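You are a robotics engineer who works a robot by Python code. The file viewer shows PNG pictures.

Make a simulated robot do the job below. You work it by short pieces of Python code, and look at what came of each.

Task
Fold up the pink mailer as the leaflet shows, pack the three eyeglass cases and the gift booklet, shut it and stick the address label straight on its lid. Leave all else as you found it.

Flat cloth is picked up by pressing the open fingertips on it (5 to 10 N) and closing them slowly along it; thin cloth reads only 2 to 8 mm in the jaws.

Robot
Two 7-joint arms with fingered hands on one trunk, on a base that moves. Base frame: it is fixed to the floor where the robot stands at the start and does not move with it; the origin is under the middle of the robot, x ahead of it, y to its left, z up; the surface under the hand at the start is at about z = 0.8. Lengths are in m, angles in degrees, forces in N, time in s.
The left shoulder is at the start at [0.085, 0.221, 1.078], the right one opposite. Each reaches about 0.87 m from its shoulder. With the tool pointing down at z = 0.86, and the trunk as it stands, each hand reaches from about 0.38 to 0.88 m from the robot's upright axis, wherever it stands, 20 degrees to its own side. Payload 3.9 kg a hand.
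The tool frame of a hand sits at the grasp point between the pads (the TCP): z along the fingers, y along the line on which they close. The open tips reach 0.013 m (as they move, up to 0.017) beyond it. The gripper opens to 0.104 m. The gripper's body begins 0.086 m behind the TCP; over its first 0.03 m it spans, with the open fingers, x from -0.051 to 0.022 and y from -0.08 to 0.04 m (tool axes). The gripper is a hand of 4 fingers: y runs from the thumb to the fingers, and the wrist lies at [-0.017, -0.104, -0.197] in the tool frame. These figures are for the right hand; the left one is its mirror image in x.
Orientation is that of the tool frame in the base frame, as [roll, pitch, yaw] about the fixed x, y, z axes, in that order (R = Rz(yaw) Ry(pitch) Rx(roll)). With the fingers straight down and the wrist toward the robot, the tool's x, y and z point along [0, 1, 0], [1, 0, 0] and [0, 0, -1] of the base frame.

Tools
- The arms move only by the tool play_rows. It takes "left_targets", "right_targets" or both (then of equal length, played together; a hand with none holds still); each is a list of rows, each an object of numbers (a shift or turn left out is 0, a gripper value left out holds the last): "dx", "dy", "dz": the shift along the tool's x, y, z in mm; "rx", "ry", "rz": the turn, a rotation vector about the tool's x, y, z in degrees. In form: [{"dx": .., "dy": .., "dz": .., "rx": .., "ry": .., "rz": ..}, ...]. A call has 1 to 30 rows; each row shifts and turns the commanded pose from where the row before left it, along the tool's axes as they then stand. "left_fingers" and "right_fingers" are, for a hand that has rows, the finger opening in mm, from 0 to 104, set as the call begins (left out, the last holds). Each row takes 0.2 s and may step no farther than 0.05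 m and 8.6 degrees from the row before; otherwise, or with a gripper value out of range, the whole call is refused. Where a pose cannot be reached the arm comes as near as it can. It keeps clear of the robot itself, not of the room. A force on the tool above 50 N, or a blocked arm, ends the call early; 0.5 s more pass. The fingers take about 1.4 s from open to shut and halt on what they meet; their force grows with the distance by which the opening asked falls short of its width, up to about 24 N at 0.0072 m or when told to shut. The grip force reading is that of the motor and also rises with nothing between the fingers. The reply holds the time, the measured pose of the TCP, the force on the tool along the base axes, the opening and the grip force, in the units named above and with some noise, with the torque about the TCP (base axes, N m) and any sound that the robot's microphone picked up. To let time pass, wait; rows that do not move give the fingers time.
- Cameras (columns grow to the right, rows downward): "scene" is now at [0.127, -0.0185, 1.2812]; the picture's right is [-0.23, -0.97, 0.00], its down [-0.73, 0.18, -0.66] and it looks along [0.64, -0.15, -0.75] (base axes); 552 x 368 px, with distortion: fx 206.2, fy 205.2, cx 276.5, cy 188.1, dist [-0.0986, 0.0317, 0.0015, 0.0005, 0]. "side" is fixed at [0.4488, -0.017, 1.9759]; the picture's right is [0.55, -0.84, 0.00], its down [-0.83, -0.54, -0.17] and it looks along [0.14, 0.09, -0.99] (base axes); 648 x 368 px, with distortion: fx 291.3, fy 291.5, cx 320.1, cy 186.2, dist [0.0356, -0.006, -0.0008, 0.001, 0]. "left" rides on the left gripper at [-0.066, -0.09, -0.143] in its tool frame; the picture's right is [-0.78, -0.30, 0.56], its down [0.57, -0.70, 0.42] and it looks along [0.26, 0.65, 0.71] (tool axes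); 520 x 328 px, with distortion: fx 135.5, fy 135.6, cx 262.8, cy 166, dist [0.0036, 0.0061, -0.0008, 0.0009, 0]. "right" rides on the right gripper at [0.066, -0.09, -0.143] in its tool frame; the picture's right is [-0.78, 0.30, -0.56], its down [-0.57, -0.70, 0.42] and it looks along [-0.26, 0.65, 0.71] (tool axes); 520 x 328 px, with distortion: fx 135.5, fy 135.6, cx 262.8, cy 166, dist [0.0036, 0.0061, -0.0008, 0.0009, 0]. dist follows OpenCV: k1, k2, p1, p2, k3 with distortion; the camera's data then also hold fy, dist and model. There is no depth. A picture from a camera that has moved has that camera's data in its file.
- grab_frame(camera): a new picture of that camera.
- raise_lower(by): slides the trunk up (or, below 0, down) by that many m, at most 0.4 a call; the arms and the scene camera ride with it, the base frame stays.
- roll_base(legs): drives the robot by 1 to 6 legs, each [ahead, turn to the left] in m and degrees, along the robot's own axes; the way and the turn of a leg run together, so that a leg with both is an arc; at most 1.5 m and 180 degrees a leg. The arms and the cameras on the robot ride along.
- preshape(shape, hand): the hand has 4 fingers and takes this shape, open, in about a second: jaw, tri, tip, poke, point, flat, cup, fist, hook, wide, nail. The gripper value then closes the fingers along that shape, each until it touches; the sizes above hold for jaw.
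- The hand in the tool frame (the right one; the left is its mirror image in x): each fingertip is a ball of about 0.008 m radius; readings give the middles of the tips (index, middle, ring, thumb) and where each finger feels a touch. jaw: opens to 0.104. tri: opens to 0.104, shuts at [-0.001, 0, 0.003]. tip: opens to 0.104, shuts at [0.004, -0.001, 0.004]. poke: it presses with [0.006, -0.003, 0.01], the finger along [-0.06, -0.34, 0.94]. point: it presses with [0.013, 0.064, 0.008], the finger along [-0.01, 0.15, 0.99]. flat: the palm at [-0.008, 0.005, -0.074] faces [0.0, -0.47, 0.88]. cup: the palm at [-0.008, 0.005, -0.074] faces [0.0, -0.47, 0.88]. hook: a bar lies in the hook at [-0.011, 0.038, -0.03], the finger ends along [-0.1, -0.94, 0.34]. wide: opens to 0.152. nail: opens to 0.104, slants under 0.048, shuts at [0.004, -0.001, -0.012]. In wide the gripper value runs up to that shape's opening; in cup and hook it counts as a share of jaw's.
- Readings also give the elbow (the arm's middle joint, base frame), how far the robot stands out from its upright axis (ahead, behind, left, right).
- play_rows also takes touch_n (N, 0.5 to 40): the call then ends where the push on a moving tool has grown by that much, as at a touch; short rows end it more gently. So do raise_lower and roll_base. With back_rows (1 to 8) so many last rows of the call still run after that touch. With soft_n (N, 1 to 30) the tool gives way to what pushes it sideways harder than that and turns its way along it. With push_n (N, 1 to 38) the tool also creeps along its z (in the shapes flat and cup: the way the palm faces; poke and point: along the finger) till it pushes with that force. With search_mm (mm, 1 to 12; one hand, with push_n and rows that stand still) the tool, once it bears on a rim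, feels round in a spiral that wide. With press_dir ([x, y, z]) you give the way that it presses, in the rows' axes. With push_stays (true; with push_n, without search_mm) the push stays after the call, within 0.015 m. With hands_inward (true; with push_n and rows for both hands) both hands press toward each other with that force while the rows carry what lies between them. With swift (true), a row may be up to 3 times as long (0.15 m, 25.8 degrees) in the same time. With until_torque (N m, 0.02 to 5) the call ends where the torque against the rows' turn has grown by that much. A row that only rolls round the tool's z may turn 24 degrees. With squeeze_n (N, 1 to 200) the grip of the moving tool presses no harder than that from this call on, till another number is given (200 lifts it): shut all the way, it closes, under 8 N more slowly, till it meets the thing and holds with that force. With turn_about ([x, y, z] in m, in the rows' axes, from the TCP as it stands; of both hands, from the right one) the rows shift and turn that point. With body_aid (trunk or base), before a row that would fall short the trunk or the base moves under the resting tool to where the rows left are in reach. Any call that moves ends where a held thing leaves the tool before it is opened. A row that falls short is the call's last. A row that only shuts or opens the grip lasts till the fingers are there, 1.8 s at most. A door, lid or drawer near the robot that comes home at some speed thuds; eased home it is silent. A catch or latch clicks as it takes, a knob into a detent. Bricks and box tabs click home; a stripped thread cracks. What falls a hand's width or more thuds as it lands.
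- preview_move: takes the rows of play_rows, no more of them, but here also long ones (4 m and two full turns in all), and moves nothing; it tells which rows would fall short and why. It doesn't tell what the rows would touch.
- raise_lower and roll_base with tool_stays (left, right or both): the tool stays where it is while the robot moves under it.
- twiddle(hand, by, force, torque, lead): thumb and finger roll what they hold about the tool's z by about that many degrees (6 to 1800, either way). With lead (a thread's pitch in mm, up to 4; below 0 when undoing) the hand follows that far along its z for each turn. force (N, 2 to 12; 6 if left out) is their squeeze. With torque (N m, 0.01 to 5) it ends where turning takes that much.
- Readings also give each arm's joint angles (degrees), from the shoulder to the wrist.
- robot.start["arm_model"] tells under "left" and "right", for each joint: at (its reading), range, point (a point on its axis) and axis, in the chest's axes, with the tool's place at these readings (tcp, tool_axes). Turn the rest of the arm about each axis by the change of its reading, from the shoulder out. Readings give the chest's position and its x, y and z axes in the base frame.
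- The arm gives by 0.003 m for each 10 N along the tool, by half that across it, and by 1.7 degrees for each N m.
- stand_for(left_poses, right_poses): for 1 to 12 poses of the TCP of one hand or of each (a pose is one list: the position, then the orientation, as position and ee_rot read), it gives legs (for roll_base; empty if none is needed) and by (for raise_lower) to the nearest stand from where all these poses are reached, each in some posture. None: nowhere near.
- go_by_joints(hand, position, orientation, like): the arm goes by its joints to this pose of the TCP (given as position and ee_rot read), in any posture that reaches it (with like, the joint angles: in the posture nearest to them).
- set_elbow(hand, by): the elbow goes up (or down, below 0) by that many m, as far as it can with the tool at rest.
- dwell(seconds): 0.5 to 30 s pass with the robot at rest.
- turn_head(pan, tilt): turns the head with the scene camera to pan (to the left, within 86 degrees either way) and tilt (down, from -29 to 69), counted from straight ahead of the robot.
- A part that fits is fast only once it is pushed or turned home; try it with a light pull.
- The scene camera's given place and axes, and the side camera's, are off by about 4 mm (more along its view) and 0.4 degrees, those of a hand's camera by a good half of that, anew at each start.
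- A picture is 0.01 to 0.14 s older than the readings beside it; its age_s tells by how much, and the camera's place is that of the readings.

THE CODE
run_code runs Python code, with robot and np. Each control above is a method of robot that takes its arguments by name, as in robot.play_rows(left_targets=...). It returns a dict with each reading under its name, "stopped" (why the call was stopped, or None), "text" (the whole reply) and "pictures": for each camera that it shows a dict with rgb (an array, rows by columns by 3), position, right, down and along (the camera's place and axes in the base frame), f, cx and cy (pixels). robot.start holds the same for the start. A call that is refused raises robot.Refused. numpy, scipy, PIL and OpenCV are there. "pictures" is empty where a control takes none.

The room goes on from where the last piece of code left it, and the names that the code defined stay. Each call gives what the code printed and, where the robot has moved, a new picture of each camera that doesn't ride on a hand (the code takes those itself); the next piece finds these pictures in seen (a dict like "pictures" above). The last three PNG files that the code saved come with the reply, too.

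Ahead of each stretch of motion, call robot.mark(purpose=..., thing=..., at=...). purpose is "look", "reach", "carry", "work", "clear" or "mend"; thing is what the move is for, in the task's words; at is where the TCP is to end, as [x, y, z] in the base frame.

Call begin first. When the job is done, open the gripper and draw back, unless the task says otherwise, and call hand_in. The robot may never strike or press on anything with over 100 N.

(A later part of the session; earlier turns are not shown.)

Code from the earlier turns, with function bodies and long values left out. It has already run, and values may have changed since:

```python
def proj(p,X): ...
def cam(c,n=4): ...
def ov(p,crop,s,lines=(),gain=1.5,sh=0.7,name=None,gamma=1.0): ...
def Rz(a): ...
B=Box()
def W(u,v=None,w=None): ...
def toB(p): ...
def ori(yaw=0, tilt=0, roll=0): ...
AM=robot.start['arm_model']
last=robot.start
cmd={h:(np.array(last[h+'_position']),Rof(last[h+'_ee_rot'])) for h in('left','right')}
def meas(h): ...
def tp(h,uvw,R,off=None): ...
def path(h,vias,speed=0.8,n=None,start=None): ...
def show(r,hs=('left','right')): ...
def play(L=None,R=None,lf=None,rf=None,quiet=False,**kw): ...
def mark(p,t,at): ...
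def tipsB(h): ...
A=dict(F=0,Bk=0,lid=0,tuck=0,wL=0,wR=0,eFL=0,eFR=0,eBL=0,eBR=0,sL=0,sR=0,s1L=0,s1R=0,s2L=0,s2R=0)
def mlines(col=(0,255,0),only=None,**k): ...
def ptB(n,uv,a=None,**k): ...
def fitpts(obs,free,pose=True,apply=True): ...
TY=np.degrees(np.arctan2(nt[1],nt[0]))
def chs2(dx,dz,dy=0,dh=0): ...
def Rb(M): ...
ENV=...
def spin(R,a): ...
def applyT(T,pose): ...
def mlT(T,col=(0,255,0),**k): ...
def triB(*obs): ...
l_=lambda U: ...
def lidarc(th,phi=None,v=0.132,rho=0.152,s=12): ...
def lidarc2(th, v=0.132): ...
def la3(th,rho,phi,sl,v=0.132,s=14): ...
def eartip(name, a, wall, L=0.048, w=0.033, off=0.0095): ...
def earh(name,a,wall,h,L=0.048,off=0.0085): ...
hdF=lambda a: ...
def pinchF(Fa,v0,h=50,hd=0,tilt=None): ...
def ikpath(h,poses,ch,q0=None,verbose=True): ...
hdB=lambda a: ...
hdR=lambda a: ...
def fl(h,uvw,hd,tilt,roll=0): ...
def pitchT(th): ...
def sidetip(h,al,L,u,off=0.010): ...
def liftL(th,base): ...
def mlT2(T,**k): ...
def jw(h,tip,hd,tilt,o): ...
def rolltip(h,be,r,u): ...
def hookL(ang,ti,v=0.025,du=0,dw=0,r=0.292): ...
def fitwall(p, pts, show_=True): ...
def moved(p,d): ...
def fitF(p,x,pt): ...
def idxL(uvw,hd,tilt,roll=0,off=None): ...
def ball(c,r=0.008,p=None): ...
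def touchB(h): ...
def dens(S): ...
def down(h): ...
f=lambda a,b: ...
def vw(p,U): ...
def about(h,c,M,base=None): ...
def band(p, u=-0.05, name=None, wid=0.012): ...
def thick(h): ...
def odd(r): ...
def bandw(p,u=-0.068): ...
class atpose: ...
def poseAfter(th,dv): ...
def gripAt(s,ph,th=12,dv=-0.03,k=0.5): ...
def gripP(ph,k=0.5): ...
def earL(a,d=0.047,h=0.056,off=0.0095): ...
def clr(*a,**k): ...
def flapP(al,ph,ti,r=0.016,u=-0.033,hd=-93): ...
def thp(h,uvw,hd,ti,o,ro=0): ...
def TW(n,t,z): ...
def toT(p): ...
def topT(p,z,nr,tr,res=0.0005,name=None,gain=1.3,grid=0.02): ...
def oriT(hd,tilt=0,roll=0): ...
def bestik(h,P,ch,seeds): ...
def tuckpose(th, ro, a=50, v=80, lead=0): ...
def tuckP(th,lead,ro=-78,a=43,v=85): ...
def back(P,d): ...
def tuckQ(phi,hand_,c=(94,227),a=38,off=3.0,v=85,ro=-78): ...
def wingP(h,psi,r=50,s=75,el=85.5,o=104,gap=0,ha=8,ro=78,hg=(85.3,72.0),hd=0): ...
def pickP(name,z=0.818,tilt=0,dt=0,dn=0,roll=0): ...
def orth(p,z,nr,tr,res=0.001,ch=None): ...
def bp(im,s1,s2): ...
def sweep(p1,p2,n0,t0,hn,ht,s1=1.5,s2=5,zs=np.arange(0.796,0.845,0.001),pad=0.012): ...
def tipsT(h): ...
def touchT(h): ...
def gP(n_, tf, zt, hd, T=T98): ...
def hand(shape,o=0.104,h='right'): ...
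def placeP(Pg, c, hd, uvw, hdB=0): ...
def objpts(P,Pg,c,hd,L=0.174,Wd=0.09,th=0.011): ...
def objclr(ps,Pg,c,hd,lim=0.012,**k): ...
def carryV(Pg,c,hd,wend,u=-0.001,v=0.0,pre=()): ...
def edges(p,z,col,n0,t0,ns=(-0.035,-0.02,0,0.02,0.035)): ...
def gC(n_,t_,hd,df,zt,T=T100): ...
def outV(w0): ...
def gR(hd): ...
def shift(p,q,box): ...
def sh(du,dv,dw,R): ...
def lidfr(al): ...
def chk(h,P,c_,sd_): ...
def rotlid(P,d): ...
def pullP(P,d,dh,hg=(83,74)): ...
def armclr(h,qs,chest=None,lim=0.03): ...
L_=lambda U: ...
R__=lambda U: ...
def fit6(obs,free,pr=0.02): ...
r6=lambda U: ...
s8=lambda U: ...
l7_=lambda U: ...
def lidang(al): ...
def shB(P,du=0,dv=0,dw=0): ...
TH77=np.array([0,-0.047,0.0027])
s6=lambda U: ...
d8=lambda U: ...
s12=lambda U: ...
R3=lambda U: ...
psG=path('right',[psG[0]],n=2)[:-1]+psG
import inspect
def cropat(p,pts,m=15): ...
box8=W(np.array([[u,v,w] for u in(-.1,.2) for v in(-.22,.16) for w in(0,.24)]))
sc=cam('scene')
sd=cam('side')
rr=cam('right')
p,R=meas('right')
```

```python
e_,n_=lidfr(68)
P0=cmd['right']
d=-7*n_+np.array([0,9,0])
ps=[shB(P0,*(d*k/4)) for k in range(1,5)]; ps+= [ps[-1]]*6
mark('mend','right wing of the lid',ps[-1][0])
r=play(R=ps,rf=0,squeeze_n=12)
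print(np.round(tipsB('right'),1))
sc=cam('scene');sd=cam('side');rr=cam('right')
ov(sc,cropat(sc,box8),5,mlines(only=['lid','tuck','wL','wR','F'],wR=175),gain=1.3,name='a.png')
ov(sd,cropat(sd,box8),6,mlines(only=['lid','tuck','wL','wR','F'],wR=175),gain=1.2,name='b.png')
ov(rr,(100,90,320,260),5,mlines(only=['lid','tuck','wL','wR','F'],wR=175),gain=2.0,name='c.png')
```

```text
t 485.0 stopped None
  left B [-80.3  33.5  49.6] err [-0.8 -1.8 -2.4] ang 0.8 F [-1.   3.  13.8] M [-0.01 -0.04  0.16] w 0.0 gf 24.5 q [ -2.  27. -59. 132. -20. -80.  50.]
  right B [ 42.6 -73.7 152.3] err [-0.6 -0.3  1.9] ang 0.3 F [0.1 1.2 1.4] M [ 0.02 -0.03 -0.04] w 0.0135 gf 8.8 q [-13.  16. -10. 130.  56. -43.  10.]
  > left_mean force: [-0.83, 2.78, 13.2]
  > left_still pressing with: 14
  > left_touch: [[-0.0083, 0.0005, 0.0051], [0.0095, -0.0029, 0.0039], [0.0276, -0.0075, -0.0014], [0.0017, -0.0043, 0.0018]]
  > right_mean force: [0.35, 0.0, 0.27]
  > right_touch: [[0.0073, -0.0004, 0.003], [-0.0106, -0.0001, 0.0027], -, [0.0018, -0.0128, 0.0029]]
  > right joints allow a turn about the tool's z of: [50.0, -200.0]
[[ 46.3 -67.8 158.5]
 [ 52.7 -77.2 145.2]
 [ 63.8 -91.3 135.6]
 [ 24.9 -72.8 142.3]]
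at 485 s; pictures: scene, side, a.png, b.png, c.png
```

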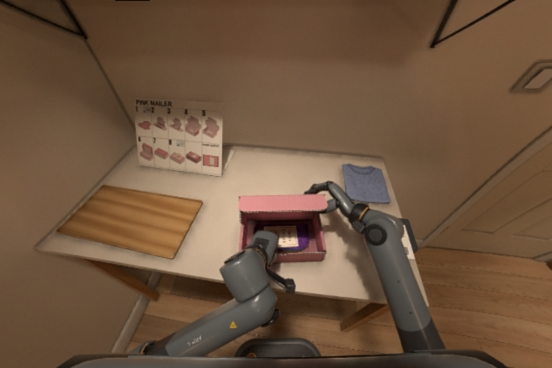

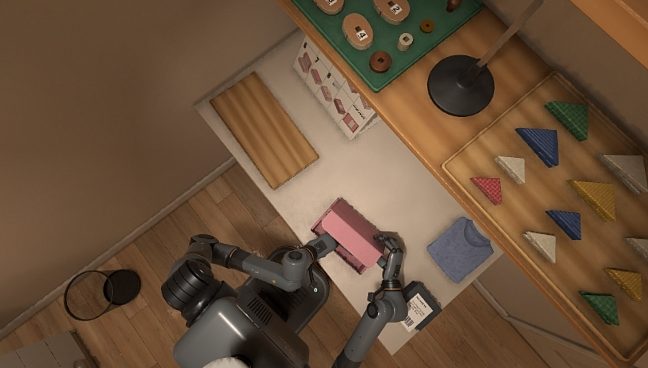

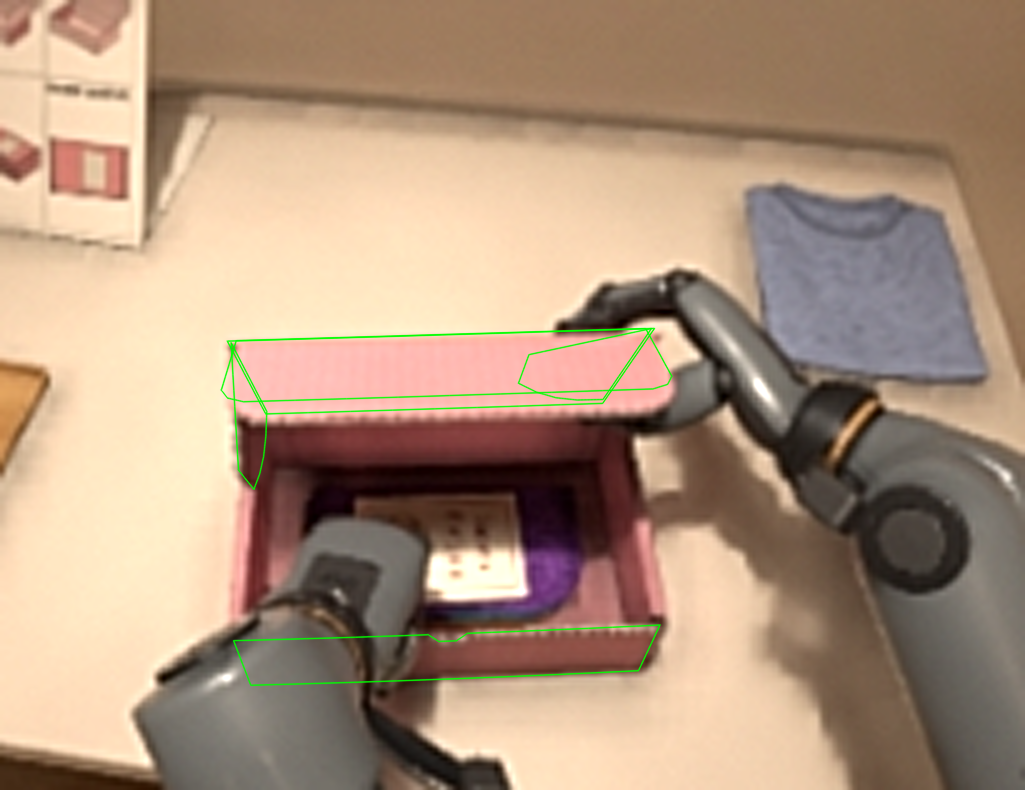

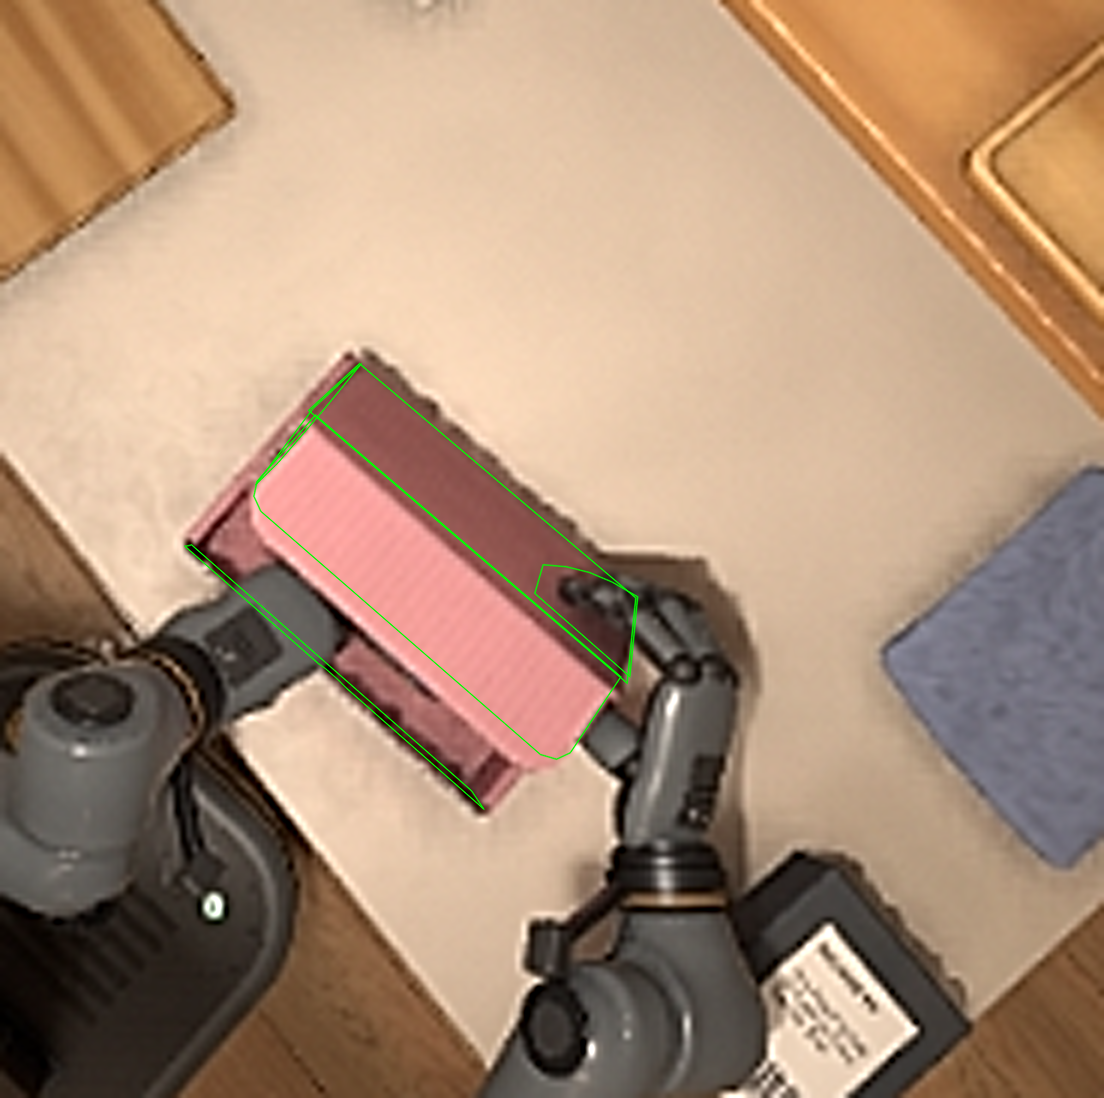

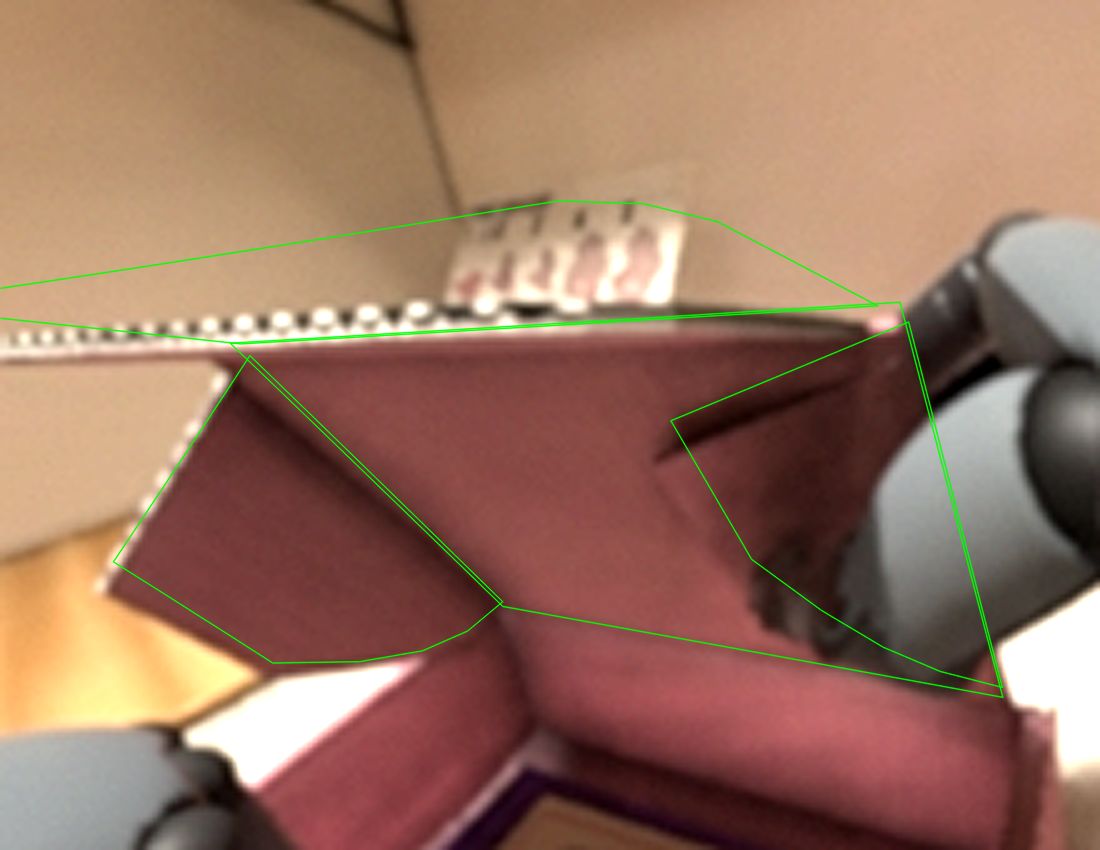

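```python
r=play(R=[cmd['right']]*4,rf=0,squeeze_n=20)
print(np.round(tipsB('right'),1))
rr=cam('right')
ov(rr,(100,90,320,260),5,mlines(only=['lid','tuck','wL','wR','F'],wR=172,lid=24,tuck=48),gain=2.0,name='c.png')
```

```text
t 486.3 stopped None
  left B [-80.3  33.5  49.6] err [-0.8 -1.8 -2.4] ang 0.8 F [-0.3  2.8 13.4] M [-0.03 -0.    0.14] w 0.0 gf 24.0 q [ -2.  27. -59. 132. -20. -80.  50.]
  right B [ 42.2 -74.1 152.7] err [-0.9 -0.7  2.3] ang 0.4 F [-1.  -0.4  2.6] M [ 0.   -0.01 -0.03] w 0.002 gf 19.6 q [-13.  16. -10. 130.  56. -43.  10.]
  > left_mean force: [-0.31, 2.77, 12.85]
  > left_still pressing with: 14
  > left_touch: [[-0.0082, 0.001, 0.0052], [0.0104, -0.0031, 0.0047], [0.0277, -0.0073, -0.0012], [0.0006, -0.0044, 0.0027]]
  > right_mean force: [-0.51, 0.47, 2.3]
  > right_touch: [[0.0071, -0.0018, 0.003], [-0.0114, -0.0025, 0.0033], -, [-0.0006, -0.0111, 0.0033]]
  > right joints allow a turn about the tool's z of: [50.0, -200.0]
[[ 43.6 -67.9 157.6]
 [ 49.5 -77.4 144.2]
 [ 59.7 -92.3 134.2]
 [ 27.6 -72.9 143.1]]
at 486 s; pictures: scene, side, c.png
```

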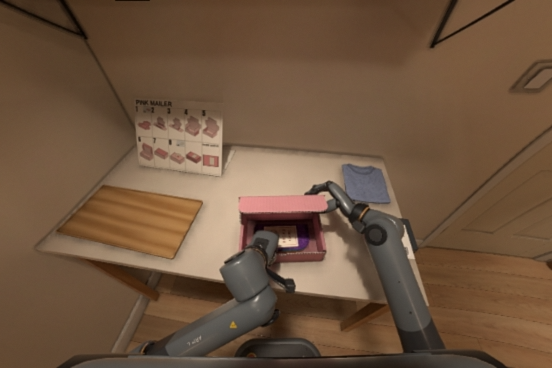

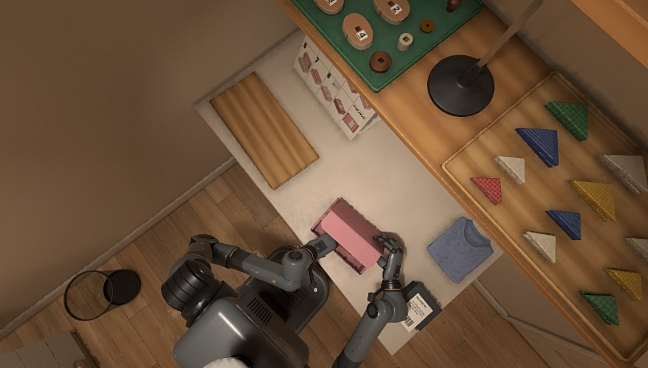

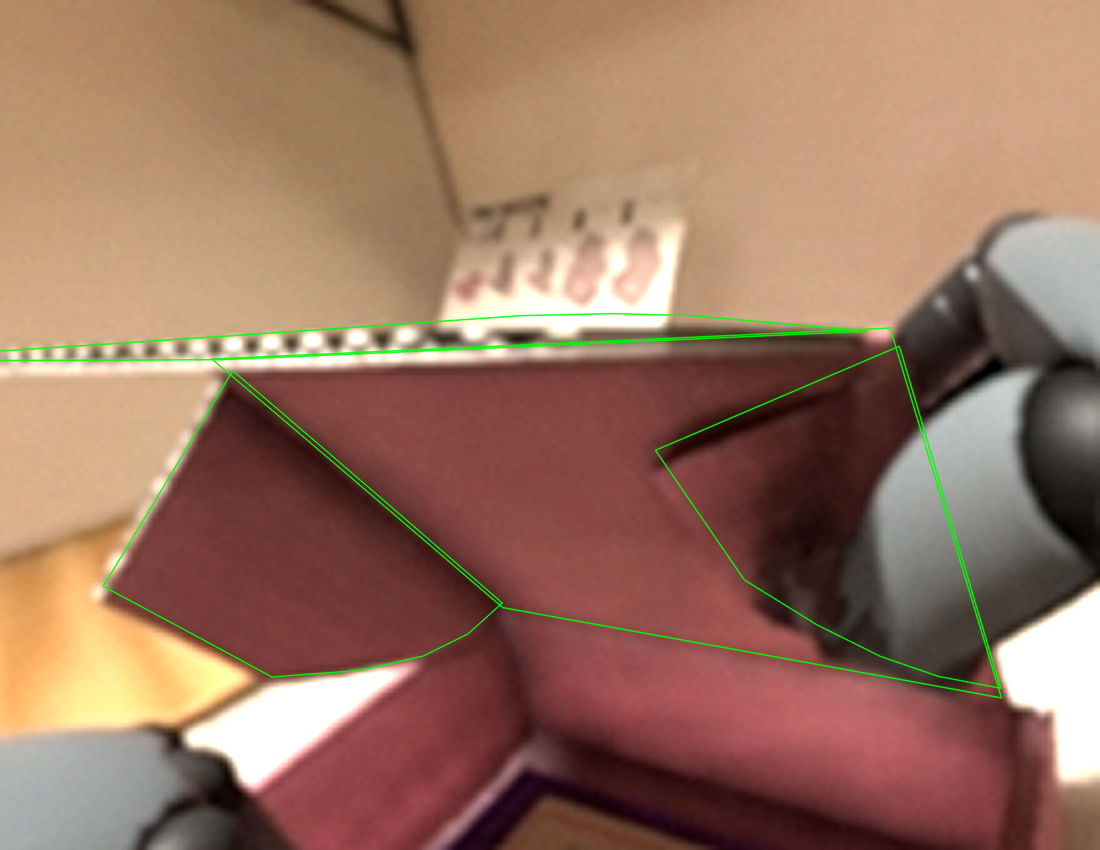

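```python
P0=cmd['right']
Pe=shB(P0,2,-76,2)
ps=path('right',[Pe],speed=0.3)
ps=[P0]+ps
print(len(ps))
mark('clear','right wing of the lid',Pe[0])
r=play(R=ps,rf=28,squeeze_n=200)
print(np.round(tipsB('right'),1))
sc=cam('scene');sd=cam('side');rr=cam('right')
A['wR']=92
ov(sc,cropat(sc,box8),5,mlines(only=['lid','tuck','wL','wR','F']),gain=1.3,name='a.png')
ov(sd,cropat(sd,box8),6,mlines(only=['lid','tuck','wL','wR','F']),gain=1.2,name='b.png')
ov(rr,(60,90,320,290),4,mlines(only=['lid','tuck','wL','wR','F']),gain=2.0,name='c.png')
```

```text
8
t 491.0 stopped None
  left B [-80.2  33.5  49.5] err [-0.7 -1.8 -2.5] ang 0.8 F [-0.3  2.  13.7] M [-0.03 -0.    0.15] w 0.0 gf 24.3 q [ -2.  27. -59. 132. -20. -79.  50.]
  right B [  44.1 -149.7  154.2] err [-1.  -0.3  1.8] ang 0.3 F [-0.8  0.1  0.1] M [-0.01 -0.03  0.01] w 0.0256 gf 0.0 q [-13.  23.   2. 127.  74. -46.   3.]
  > left_still pressing with: 14
  > left_touch: [[-0.0083, 0.0012, 0.005], [0.0101, -0.0029, 0.0032], [0.0275, -0.0068, -0.0021], [0.001, -0.0043, 0.0016]]
  > right joints allow a turn about the tool's z of: [140.0, -190.0]
[[  60.4 -141.4  168.3]
 [  67.6 -153.1  152.2]
 [  75.1 -168.1  140.8]
 [  23.9 -146.9  142.7]]
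at 491 s; pictures: scene, side, a.png, b.png, c.png
```

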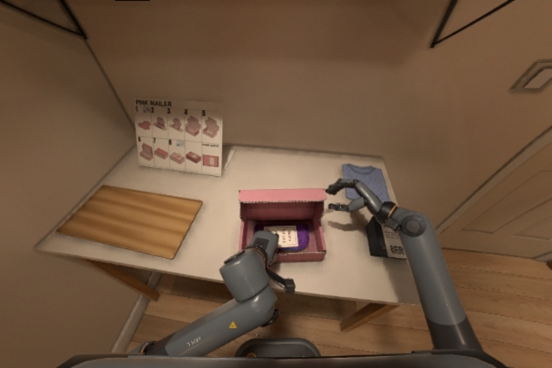

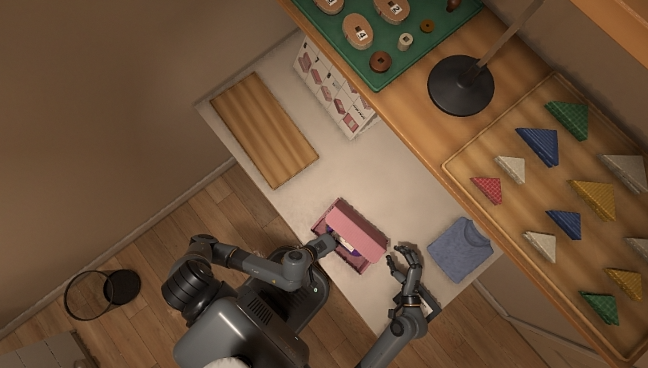

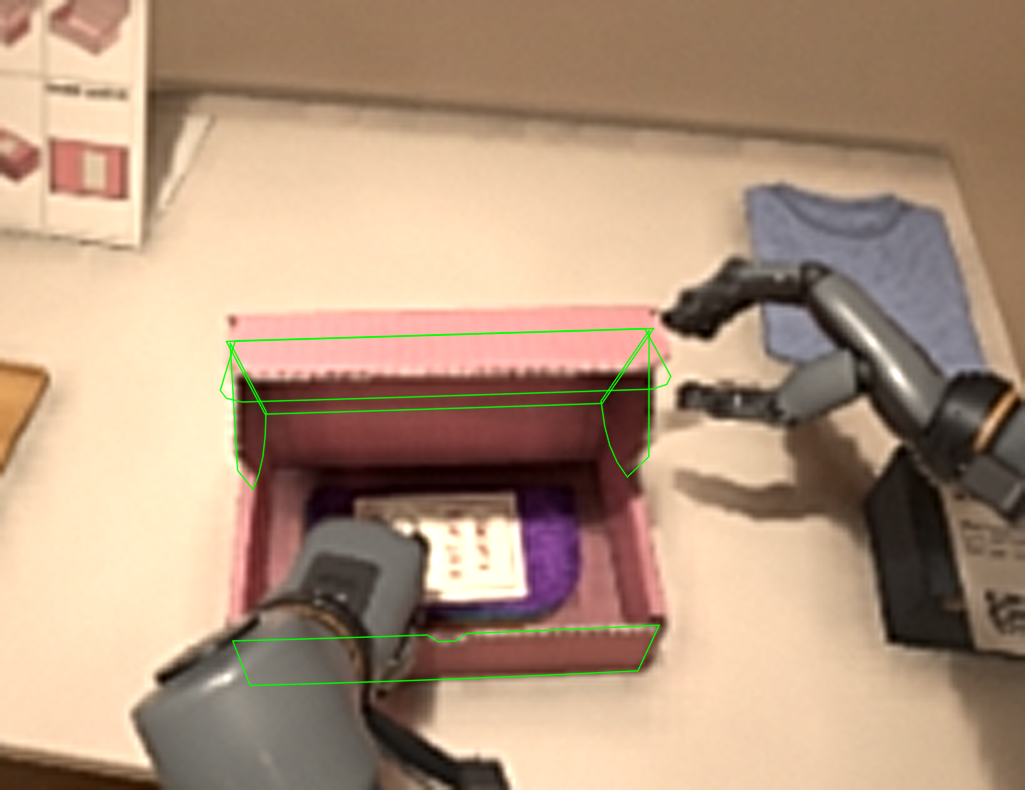

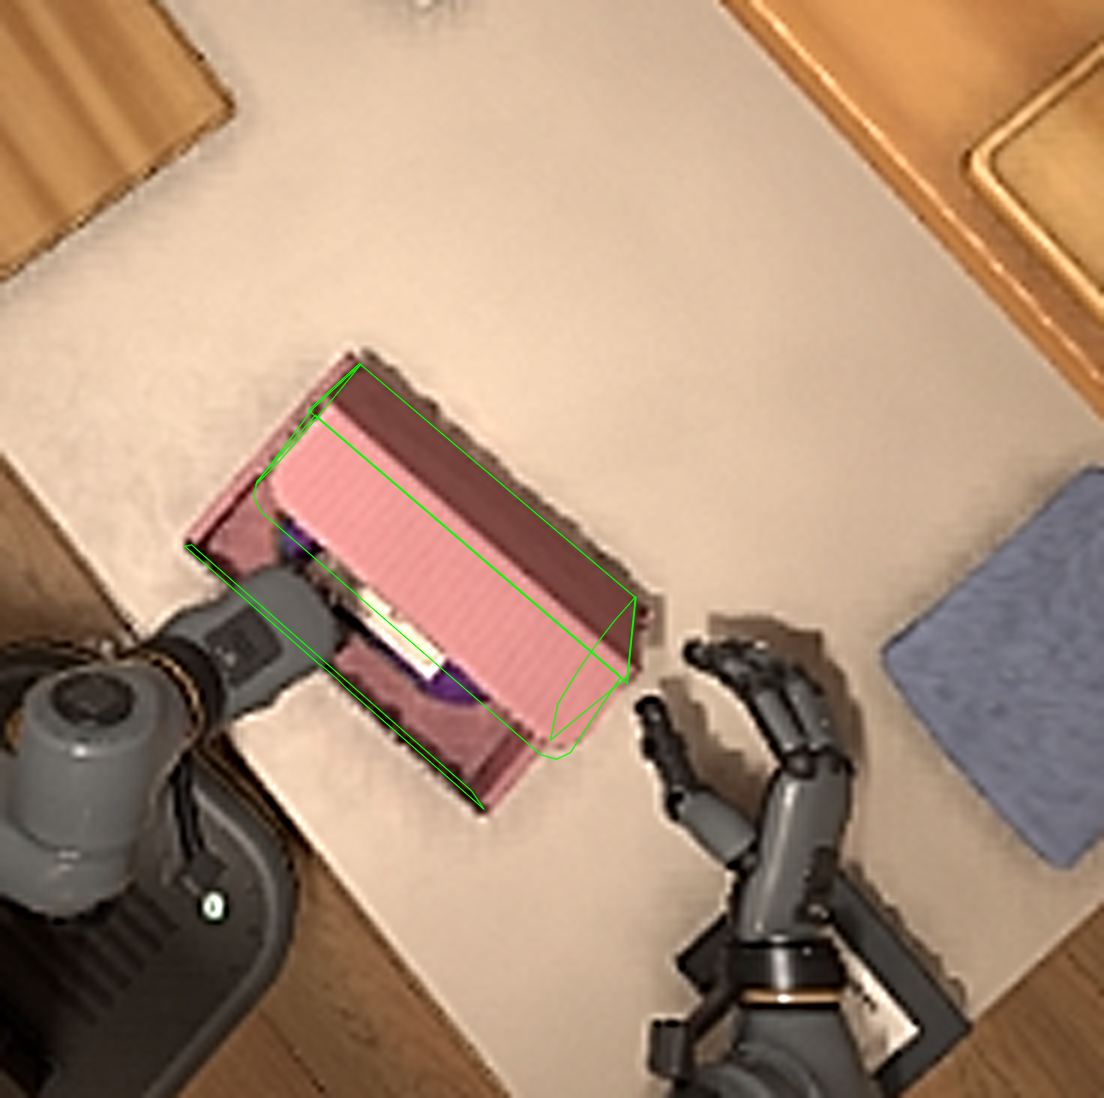

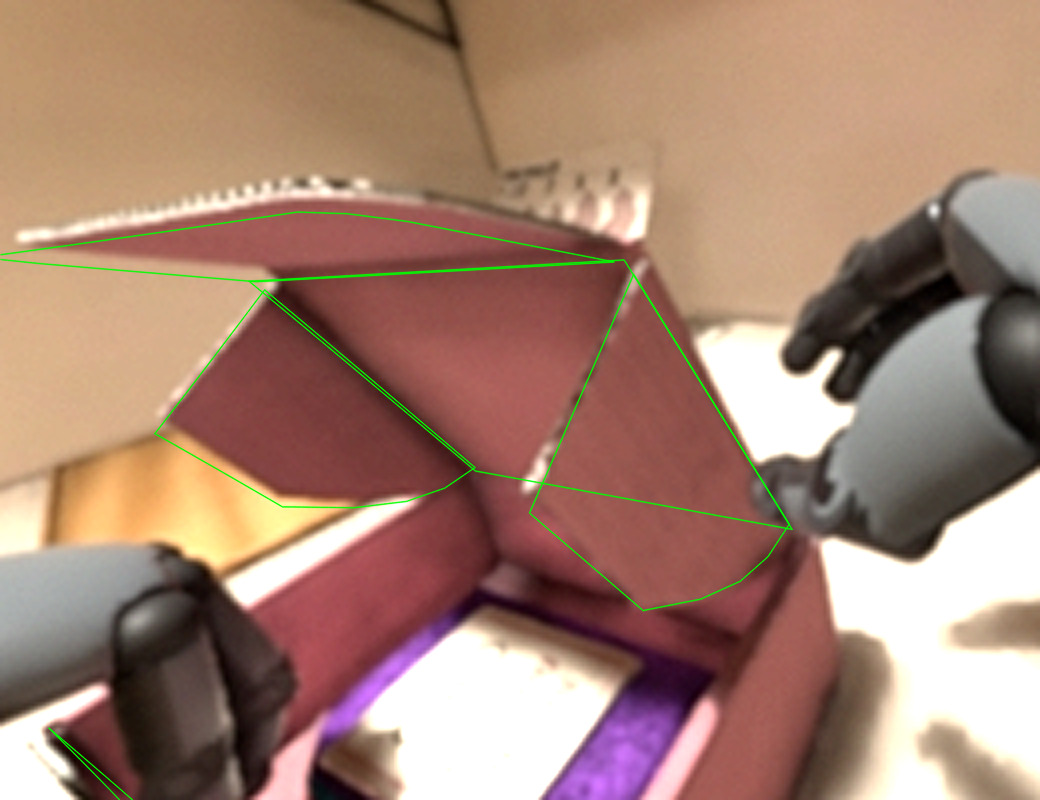

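```python
def pxs(x,y,x0,y0,s): return np.array([(x+0.5)/s-0.5+x0,(y+0.5)/s-0.5+y0])
obs=[(rr,'wR',(277,-175),pxs(527,489,60,90,4)),(rr,'wL',(277,175),pxs(160,415,60,90,4)),(rr,'lid',(305,-111.5),pxs(643,243,60,90,4)),(rr,'lid',(305,111.5),pxs(272,277,60,90,4))]
x=fitpts(obs,['lid','wL','wR'],pose=False,apply=False)
A['lid']=x[3];A['wL']=x[4];A['wR']=x[5];A['tuck']=46
ov(sc,(230,180,340,270),10,mlines(only=['lid','tuck','wL','wR','F','sL','sR','s1L','s1R','Bk']),gain=1.5,name='a.png')
ov(sc,(230,180,340,270),10,[],gain=1.7,name='b.png')
ll=cam('left')
ov(ll,(0,0,520,328),2,mlines(only=['lid','tuck','wL','wR','F','sL','sR','s1L','s1R','Bk']),gain=1.7,name='c.png')
```

```text
du,dv,dyaw [ 0. -0. -0.] {'lid': np.float64(18.9), 'wL': np.float64(88.1), 'wR': np.float64(95.0)} res [ 0.6 -1.7 -0.1  0.4 -1.5  0.5 -1.9 -1.4]
at 491 s; pictures: a.png, b.png, c.png
```

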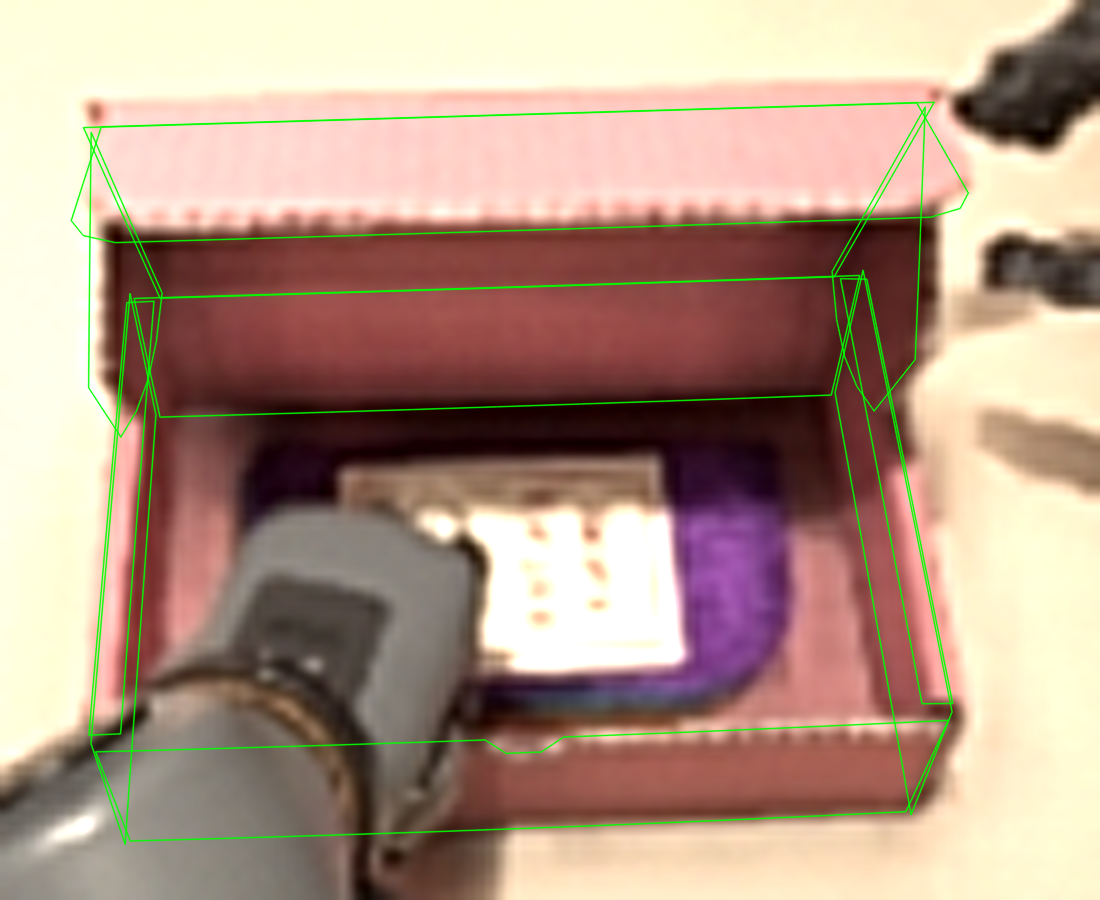

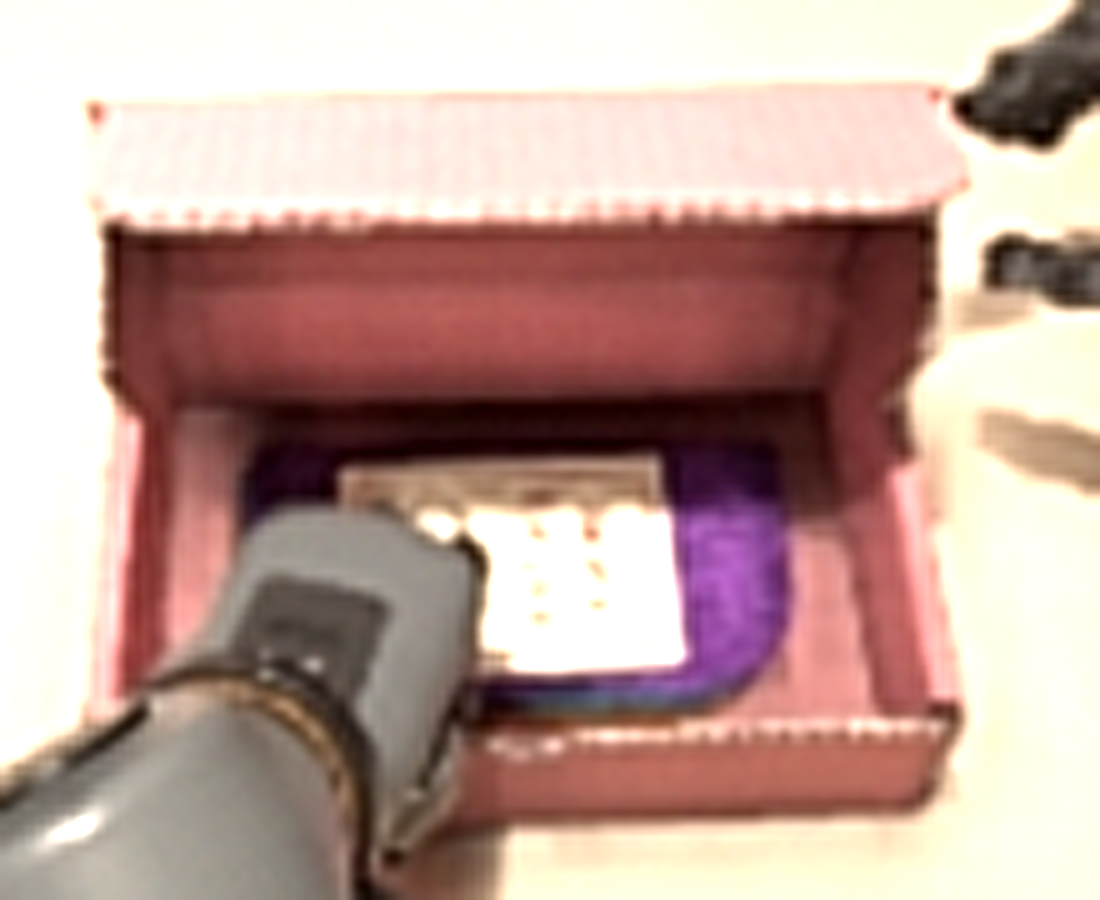

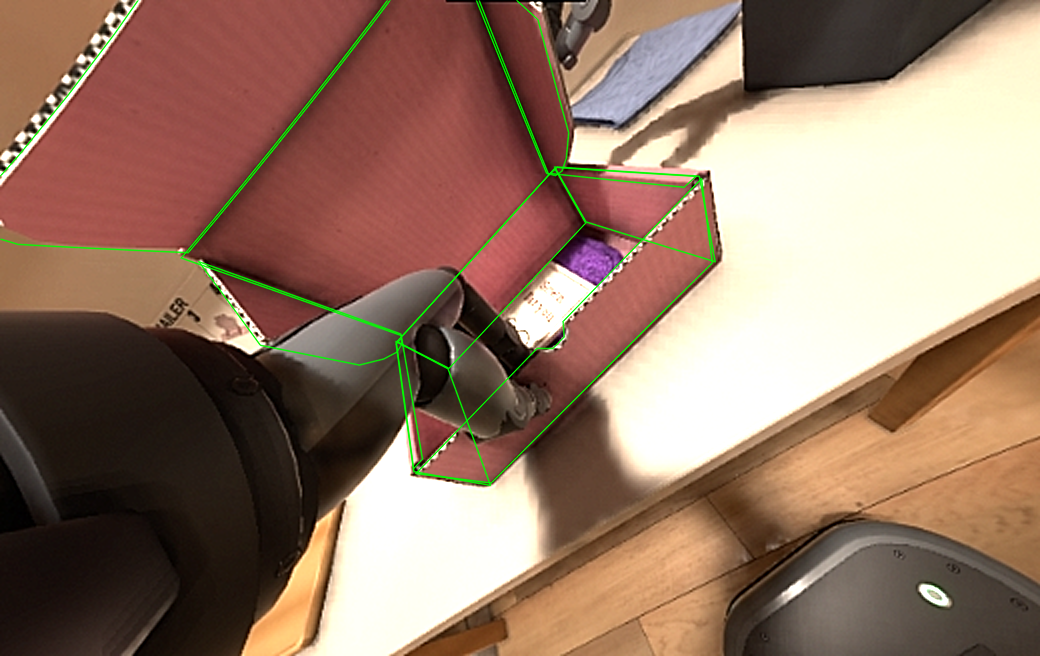

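```python
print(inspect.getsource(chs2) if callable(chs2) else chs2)
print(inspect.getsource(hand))
A.update(lid=18.5,wL=90,wR=93,tuck=46)
def angs_(al,tk): return dict(lid=lidang(al),tuck=tk)
def tuckP(al,tk,v,a=40,o=64,tilt=None,gap=0,fgap=0,hd=0,ro=0,h='left'):
    an=angs_(al,tk)
    T=ptB('tuck',(305+a,v,-10-gap),**an)
    if tilt is None:
        D=(o+16.5)/1000
        bs=np.linspace(5,120,461); F=np.array([ptB('lid',(305-b,v,-11.5-fgap),**an) for b in bs])
        i=np.argmin(abs(np.linalg.norm(F-T,axis=1)-D)); d=F[i]-T; tilt=np.degrees(np.arctan2(d[2],d[0])); b=bs[i]
    else: b=None
    return tp(h,T,ori(hd,tilt,ro),np.array([0,-(o/2+8)/1000,0.002])),tilt,b,T*1000
for al,tk in [(70,46),(60,52),(50,62),(42,78),(35,95),(30,102),(24,102),(15,100),(5,95)]:
    P,t,b,T=tuckP(al,tk,-45)
    tip=ptB('tuck',(371,0,-2),**angs_(al,tk))*1000
    print(al,tk,'tilt',round(t,1),'b',b,'thumb',np.round(T),'tcp',np.round(toB(P[0])*1000),'tuck tip',np.round(tip))
print(ptB('F',(-151.5,50,0))*1000, ptB('F',(-151.5,50,-2))*1000, ptB('Bk',(151.5,50,-2))*1000)
```

```text
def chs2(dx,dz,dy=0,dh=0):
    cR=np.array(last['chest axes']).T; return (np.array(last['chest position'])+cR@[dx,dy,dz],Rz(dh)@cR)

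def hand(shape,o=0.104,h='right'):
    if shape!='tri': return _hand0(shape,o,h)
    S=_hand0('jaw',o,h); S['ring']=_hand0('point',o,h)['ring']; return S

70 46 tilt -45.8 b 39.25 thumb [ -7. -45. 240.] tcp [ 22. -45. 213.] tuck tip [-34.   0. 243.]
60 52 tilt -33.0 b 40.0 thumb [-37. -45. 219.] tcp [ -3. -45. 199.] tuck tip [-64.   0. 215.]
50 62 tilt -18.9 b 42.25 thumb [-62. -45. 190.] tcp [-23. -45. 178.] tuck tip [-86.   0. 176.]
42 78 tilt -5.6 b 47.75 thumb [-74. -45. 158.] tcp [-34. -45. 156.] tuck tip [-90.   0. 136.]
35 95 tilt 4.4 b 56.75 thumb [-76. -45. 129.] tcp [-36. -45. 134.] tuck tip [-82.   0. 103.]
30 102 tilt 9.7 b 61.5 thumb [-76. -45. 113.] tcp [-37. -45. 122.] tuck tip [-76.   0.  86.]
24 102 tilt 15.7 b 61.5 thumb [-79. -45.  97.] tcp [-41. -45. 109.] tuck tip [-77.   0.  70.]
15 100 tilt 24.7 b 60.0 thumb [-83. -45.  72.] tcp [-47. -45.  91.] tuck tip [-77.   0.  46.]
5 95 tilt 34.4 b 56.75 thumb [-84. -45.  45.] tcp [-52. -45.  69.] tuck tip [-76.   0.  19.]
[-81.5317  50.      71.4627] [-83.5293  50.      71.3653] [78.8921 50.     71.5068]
at 491 s; pictures: none, as the robot has not moved
```

```python
c0=chs2(0,0)
q0=last['left_joint angles']
print(AM['left']['range'])
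for v in (40,0,-45):
  for hd in (0,-20):
    for t0 in (0,15):
        row=[]
        for al,tk,t in [(70,46,t0),(50,62,t0*0.6),(42,80,0),(25,108,14)]:
            P=tuckP(al,tk,v,tilt=t,hd=hd,gap=12 if al==70 else 0)[0]
            row.append(chk('left',P,c0,[q0]))
        print(v,hd,t0,row)
```

```text
[[-66.0, 170.0], [-23.0, 147.0], [-147.0, 147.0], [2.0, 144.0], [-164.0, 164.0], [-115.0, 115.0], [-172.0, 172.0]]
40 0 0 [([27, -15, -28, 118, -24, -115, 24], 0.004), ([19, 7, -45, 131, -12, -115, 46], 0.005), ([66, 54, -82, 142, 34, -94, 105], 0.0), ([19, 34, -68, 133, -20, -96, 76], 0.0)]
40 0 15 [([81, 59, -81, 141, 35, -92, 104], 0.0), ([41, 38, -63, 141, 9, -109, 82], 0.0), ([66, 54, -82, 142, 34, -94, 105], 0.0), ([19, 34, -68, 133, -20, -96, 76], 0.0)]
40 -20 0 [([79, 62, -73, 135, 56, -74, 77], 0.0), ([54, 53, -65, 142, 35, -87, 76], 0.0), ([30, 36, -54, 139, 16, -97, 58], 0.0), ([8, 33, -58, 136, -15, -77, 51], 0.0)]
40 -20 15 [([38, 38, -45, 138, 18, -93, 56], 0.0), ([28, 35, -52, 142, 9, -96, 56], 0.0), ([30, 36, -54, 139, 16, -97, 58], 0.0), ([8, 33, -58, 136, -15, -77, 51], 0.0)]
0 0 0 [([92, 52, -82, 130, 59, -85, 102], 0.0), ([21, 1, -48, 125, -16, -115, 48], 0.004), ([73, 46, -85, 137, 37, -95, 110], 0.0), ([42, 35, -83, 130, -6, -102, 95], 0.0)]
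0 0 15 [([87, 51, -84, 136, 38, -93, 108], 0.0), ([75, 46, -85, 140, 31, -100, 111], 0.0), ([73, 46, -85, 137, 37, -95, 110], 0.0), ([42, 35, -83, 130, -6, -102, 95], 0.0)]
0 -20 0 [([88, 56, -79, 130, 57, -73, 82], 0.0), ([72, 51, -78, 138, 40, -82, 88], 0.0), ([61, 47, -77, 138, 31, -86, 85], 0.0), ([23, 35, -69, 132, -12, -81, 65], 0.0)]
0 -20 15 [([61, 49, -63, 136, 27, -85, 77], 0.0), ([46, 40, -64, 139, 16, -94, 72], 0.0), ([61, 47, -77, 138, 31, -86, 85], 0.0), ([23, 35, -69, 132, -12, -81, 65], 0.0)]
-45 0 0 [([91, 43, -79, 123, 58, -89, 103], 0.0), ([80, 38, -82, 131, 46, -96, 111], 0.0), ([73, 36, -84, 130, 38, -98, 110], 0.0), ([51, 28, -87, 125, 0, -104, 102], 0.0)]
-45 0 15 [([87, 41, -82, 129, 39, -97, 108], 0.0), ([77, 36, -84, 133, 33, -103, 112], 0.0), ([73, 36, -84, 130, 38, -98, 110], 0.0), ([51, 28, -87, 125, 0, -104, 102], 0.0)]
-45 -20 0 [([88, 46, -78, 124, 56, -77, 84], 0.0), ([77, 42, -81, 132, 42, -83, 91], 0.0), ([70, 40, -82, 132, 34, -85, 91], 0.0), ([48, 36, -85, 129, -2, -85, 87], 0.0)]
-45 -20 15 [([82, 48, -79, 132, 33, -79, 91], 0.0), ([72, 42, -82, 136, 27, -86, 93], 0.0), ([70, 40, -82, 132, 34, -85, 91], 0.0), ([48, 36, -85, 129, -2, -85, 87], 0.0)]
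at 491 s; pictures: none, as the robot has not moved
```

```python
for dz in (0,0.07,0.14):
  c_=chs2(0,dz)
  for v,hd,ro in ((0,0,0),(0,-10,-15),(-30,-10,-15),(0,0,-30),(0,-10,-30)):
        row=[];q=q0
        for al,tk,t in [(70,46,8),(50,62,4),(42,80,0),(25,108,14)]:
            P=tuckP(al,tk,v,tilt=t,hd=hd,ro=ro,gap=12 if al==70 else 0)[0]
            row.append(chk('left',P,c_,[q0]))
        print(dz,v,hd,ro,row)
qR=last['right_joint angles']
Rbk=Rb(Rz(8))@ori(0,0,42)
Pbk=tp('right',np.array([96,-72,52])/1000,Rbk,TH77)
for dz in (0,0.07,0.14): print(dz,chk('right',Pbk,chs2(0,dz),[qR]))
```

```text
0 0 0 0 [([90, 52, -83, 133, 48, -89, 106], 0.0), ([79, 48, -85, 139, 40, -95, 111], 0.0), ([73, 46, -85, 137, 37, -95, 110], 0.0), ([42, 35, -83, 130, -6, -102, 95], 0.0)]
0 0 -10 -15 [([56, 51, -57, 136, 34, -82, 88], 0.0), ([32, 36, -53, 140, 17, -92, 76], 0.0), ([28, 36, -55, 138, 16, -90, 74], 0.0), ([11, 33, -61, 133, -16, -74, 73], 0.0)]
0 -30 -10 -15 [([65, 50, -65, 133, 36, -80, 94], 0.0), ([45, 40, -62, 137, 21, -89, 88], 0.0), ([41, 39, -64, 136, 20, -87, 86], 0.0), ([23, 35, -70, 131, -14, -78, 85], 0.0)]
0 0 0 -30 [([32, 36, -42, 137, 18, -86, 85], 0.0), ([17, 33, -48, 142, 7, -84, 82], 0.0), ([12, 33, -48, 140, 7, -80, 79], 0.0), ([0, 33, -57, 133, -24, -64, 86], 0.0)]
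0 0 -10 -30 [([30, 35, -37, 136, 26, -80, 74], 0.0), ([16, 33, -43, 141, 17, -79, 71], 0.0), ([13, 33, -44, 139, 18, -76, 68], 0.0), ([-2, 33, -52, 134, -12, -57, 73], 0.0)]
0.07 0 0 0 [([75, 47, -84, 130, 33, -91, 104], 0.0), ([61, 42, -85, 133, 22, -97, 105], 0.0), ([56, 41, -85, 130, 20, -95, 103], 0.0), ([32, 33, -84, 121, -16, -93, 95], 0.0)]
0.07 0 -10 -15 [([34, 37, -52, 131, 16, -83, 74], 0.0), ([22, 35, -57, 134, 5, -82, 72], 0.0), ([19, 34, -58, 131, 6, -80, 71], 0.0), ([6, 33, -63, 124, -23, -63, 77], 0.0)]
0.07 -30 -10 -15 [([46, 40, -61, 129, 19, -81, 85], 0.0), ([34, 37, -66, 131, 9, -82, 84], 0.0), ([32, 37, -68, 129, 9, -79, 83], 0.0), ([18, 34, -72, 121, -21, -68, 88], 0.0)]
0.07 0 0 -30 [([22, 34, -46, 133, 7, -76, 82], 0.0), ([8, 33, -51, 135, -2, -72, 79], 0.0), ([5, 33, -51, 133, 0, -68, 77], 0.0), ([-4, 33, -57, 123, -31, -53, 93], 0.0)]
0.07 0 -10 -30 [([21, 34, -42, 132, 17, -71, 71], 0.0), ([8, 33, -46, 135, 9, -67, 67], 0.0), ([6, 33, -47, 132, 11, -65, 65], 0.0), ([-4, 34, -54, 124, -19, -45, 80], 0.0)]
0.14 0 0 0 [([60, 42, -83, 124, 18, -90, 100], 0.0), ([46, 37, -84, 124, 7, -93, 99], 0.0), ([44, 36, -85, 121, 8, -89, 99], 0.0), ([28, 31, -86, 110, -22, -84, 99], 0.0)]
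0.14 0 -10 -15 [([26, 35, -55, 125, 7, -74, 73], 0.0), ([15, 34, -60, 126, -2, -71, 72], 0.0), ([14, 34, -61, 122, 0, -69, 72], 0.0), ([5, 33, -66, 112, -30, -53, 87], 0.0)]
0.14 -30 -10 -15 [([38, 38, -66, 123, 9, -73, 85], 0.0), ([27, 36, -70, 123, 0, -72, 84], 0.0), ([27, 36, -72, 120, 2, -69, 85], 0.0), ([18, 34, -77, 109, -27, -59, 98], 0.0)]
0.14 0 0 -30 [([14, 33, -50, 127, -1, -66, 82], 0.0), ([3, 33, -53, 126, -8, -60, 81], 0.0), ([1, 33, -54, 123, -5, -56, 79], 0.0), ([-3, 33, -60, 110, -39, -44, 105], 0.0)]
0.14 0 -10 -30 [([14, 33, -46, 126, 10, -61, 69], 0.0), ([3, 33, -50, 126, 4, -56, 67], 0.0), ([4, 35, -52, 123, 7, -53, 68], 0.0), ([-4, 33, -56, 111, -29, -34, 90], 0.0)]
0 ([26, 44, -39, 99, 63, -38, 40], 0.0)
0.07 ([24, 37, -40, 89, 65, -34, 29], 0.0)
0.14 ([29, 36, -51, 76, 79, -23, 18], 0.0)
at 491 s; pictures: none, as the robot has not moved
```

```python
print(ENV['disp'],ENV['label'])
Lc=dict(BL=np.array([0.478,-0.416,0.882]),BR=np.array([0.455,-0.487,0.883]),FR=np.array([0.349,-0.455,0.878]),FL=np.array([0.373,-0.385,0.873]))
fm=(Lc['FL']+Lc['FR'])/2; nn=Rz(TY)@np.array([1.,0,0])
for dz in (0,0.07,0.14,0.2):
    c_=chs2(0,dz); row=[]
    for ti in (50,65,80):
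        P=(fm+nn*0.012,oriT(0,ti,0)); row.append(chk('right',P,c_,[qR,[0,30,0,100,0,0,0],[-20,30,20,120,60,-40,0]]))
    print(dz,'pick',row); row=[]
    for ti in (20,35,50):
        P=(W(np.array([-40,-20,95])/1000),ori(0,ti,0)); row.append(chk('right',P,c_,[qR,[0,30,0,100,0,0,0],[-20,30,20,120,60,-40,0]]))
    print(dz,'place',row)
ov(sc,(355,200,425,275),12,[],gain=1.7,name='a.png')
ov(rr,(0,0,520,328),2,[],gain=1.3,name='b.png')
```

```text
(0.5, 0.615, -0.35, -0.23, 0.8, 0.883) (0.468, 0.6, -0.33, -0.25, 0.872, 0.886)
0 pick [([-58, 36, -1, 140, 89, 22, -60], 0.0), ([-53, 36, -12, 127, 55, 42, -34], 0.0), ([-36, 57, -34, 116, 64, 78, -38], 0.0)]
0 place [([6, 33, -64, 131, -34, -82, 69], 0.0), ([-3, 33, -63, 125, -58, -68, 78], 0.0), ([-8, 33, -61, 117, -82, -61, 96], 0.0)]
0.07 pick [([-22, 80, -50, 128, 104, 71, -48], 0.0), ([-28, 64, -45, 115, 80, 75, -42], 0.0), ([-33, 40, -31, 98, 50, 75, -27], 0.0)]
0.07 place [([2, 33, -65, 121, -39, -72, 76], 0.0), ([-4, 33, -64, 114, -64, -63, 90], 0.0), ([-9, 33, -58, 126, 104, 59, -94], 0.0)]
0.14 pick [([-21, 66, -51, 113, 95, 66, -45], 0.0), ([-26, 49, -43, 97, 69, 71, -34], 0.0), ([-23, 32, -36, 77, 48, 83, -21], 0.0)]
0.14 place [([3, 33, -68, 109, -44, -65, 87], 0.0), ([1, 33, -70, 100, -67, -62, 104], 0.0), ([0, 33, -68, 111, 101, 67, -81], 0.0)]
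0.2 pick [([-20, 53, -49, 97, 85, 63, -39], 0.0), ([-24, 33, -37, 77, 54, 70, -23], 0.0), ([-5, 31, -61, 53, 67, 99, -19], 0.0)]
0.2 place [([9, 33, -76, 97, -45, -63, 100], 0.0), ([5, 32, -66, 107, 122, 64, -87], 0.0), ([9, 29, -78, 97, 103, 74, -70], 0.0)]
at 491 s; pictures: a.png, b.png
```

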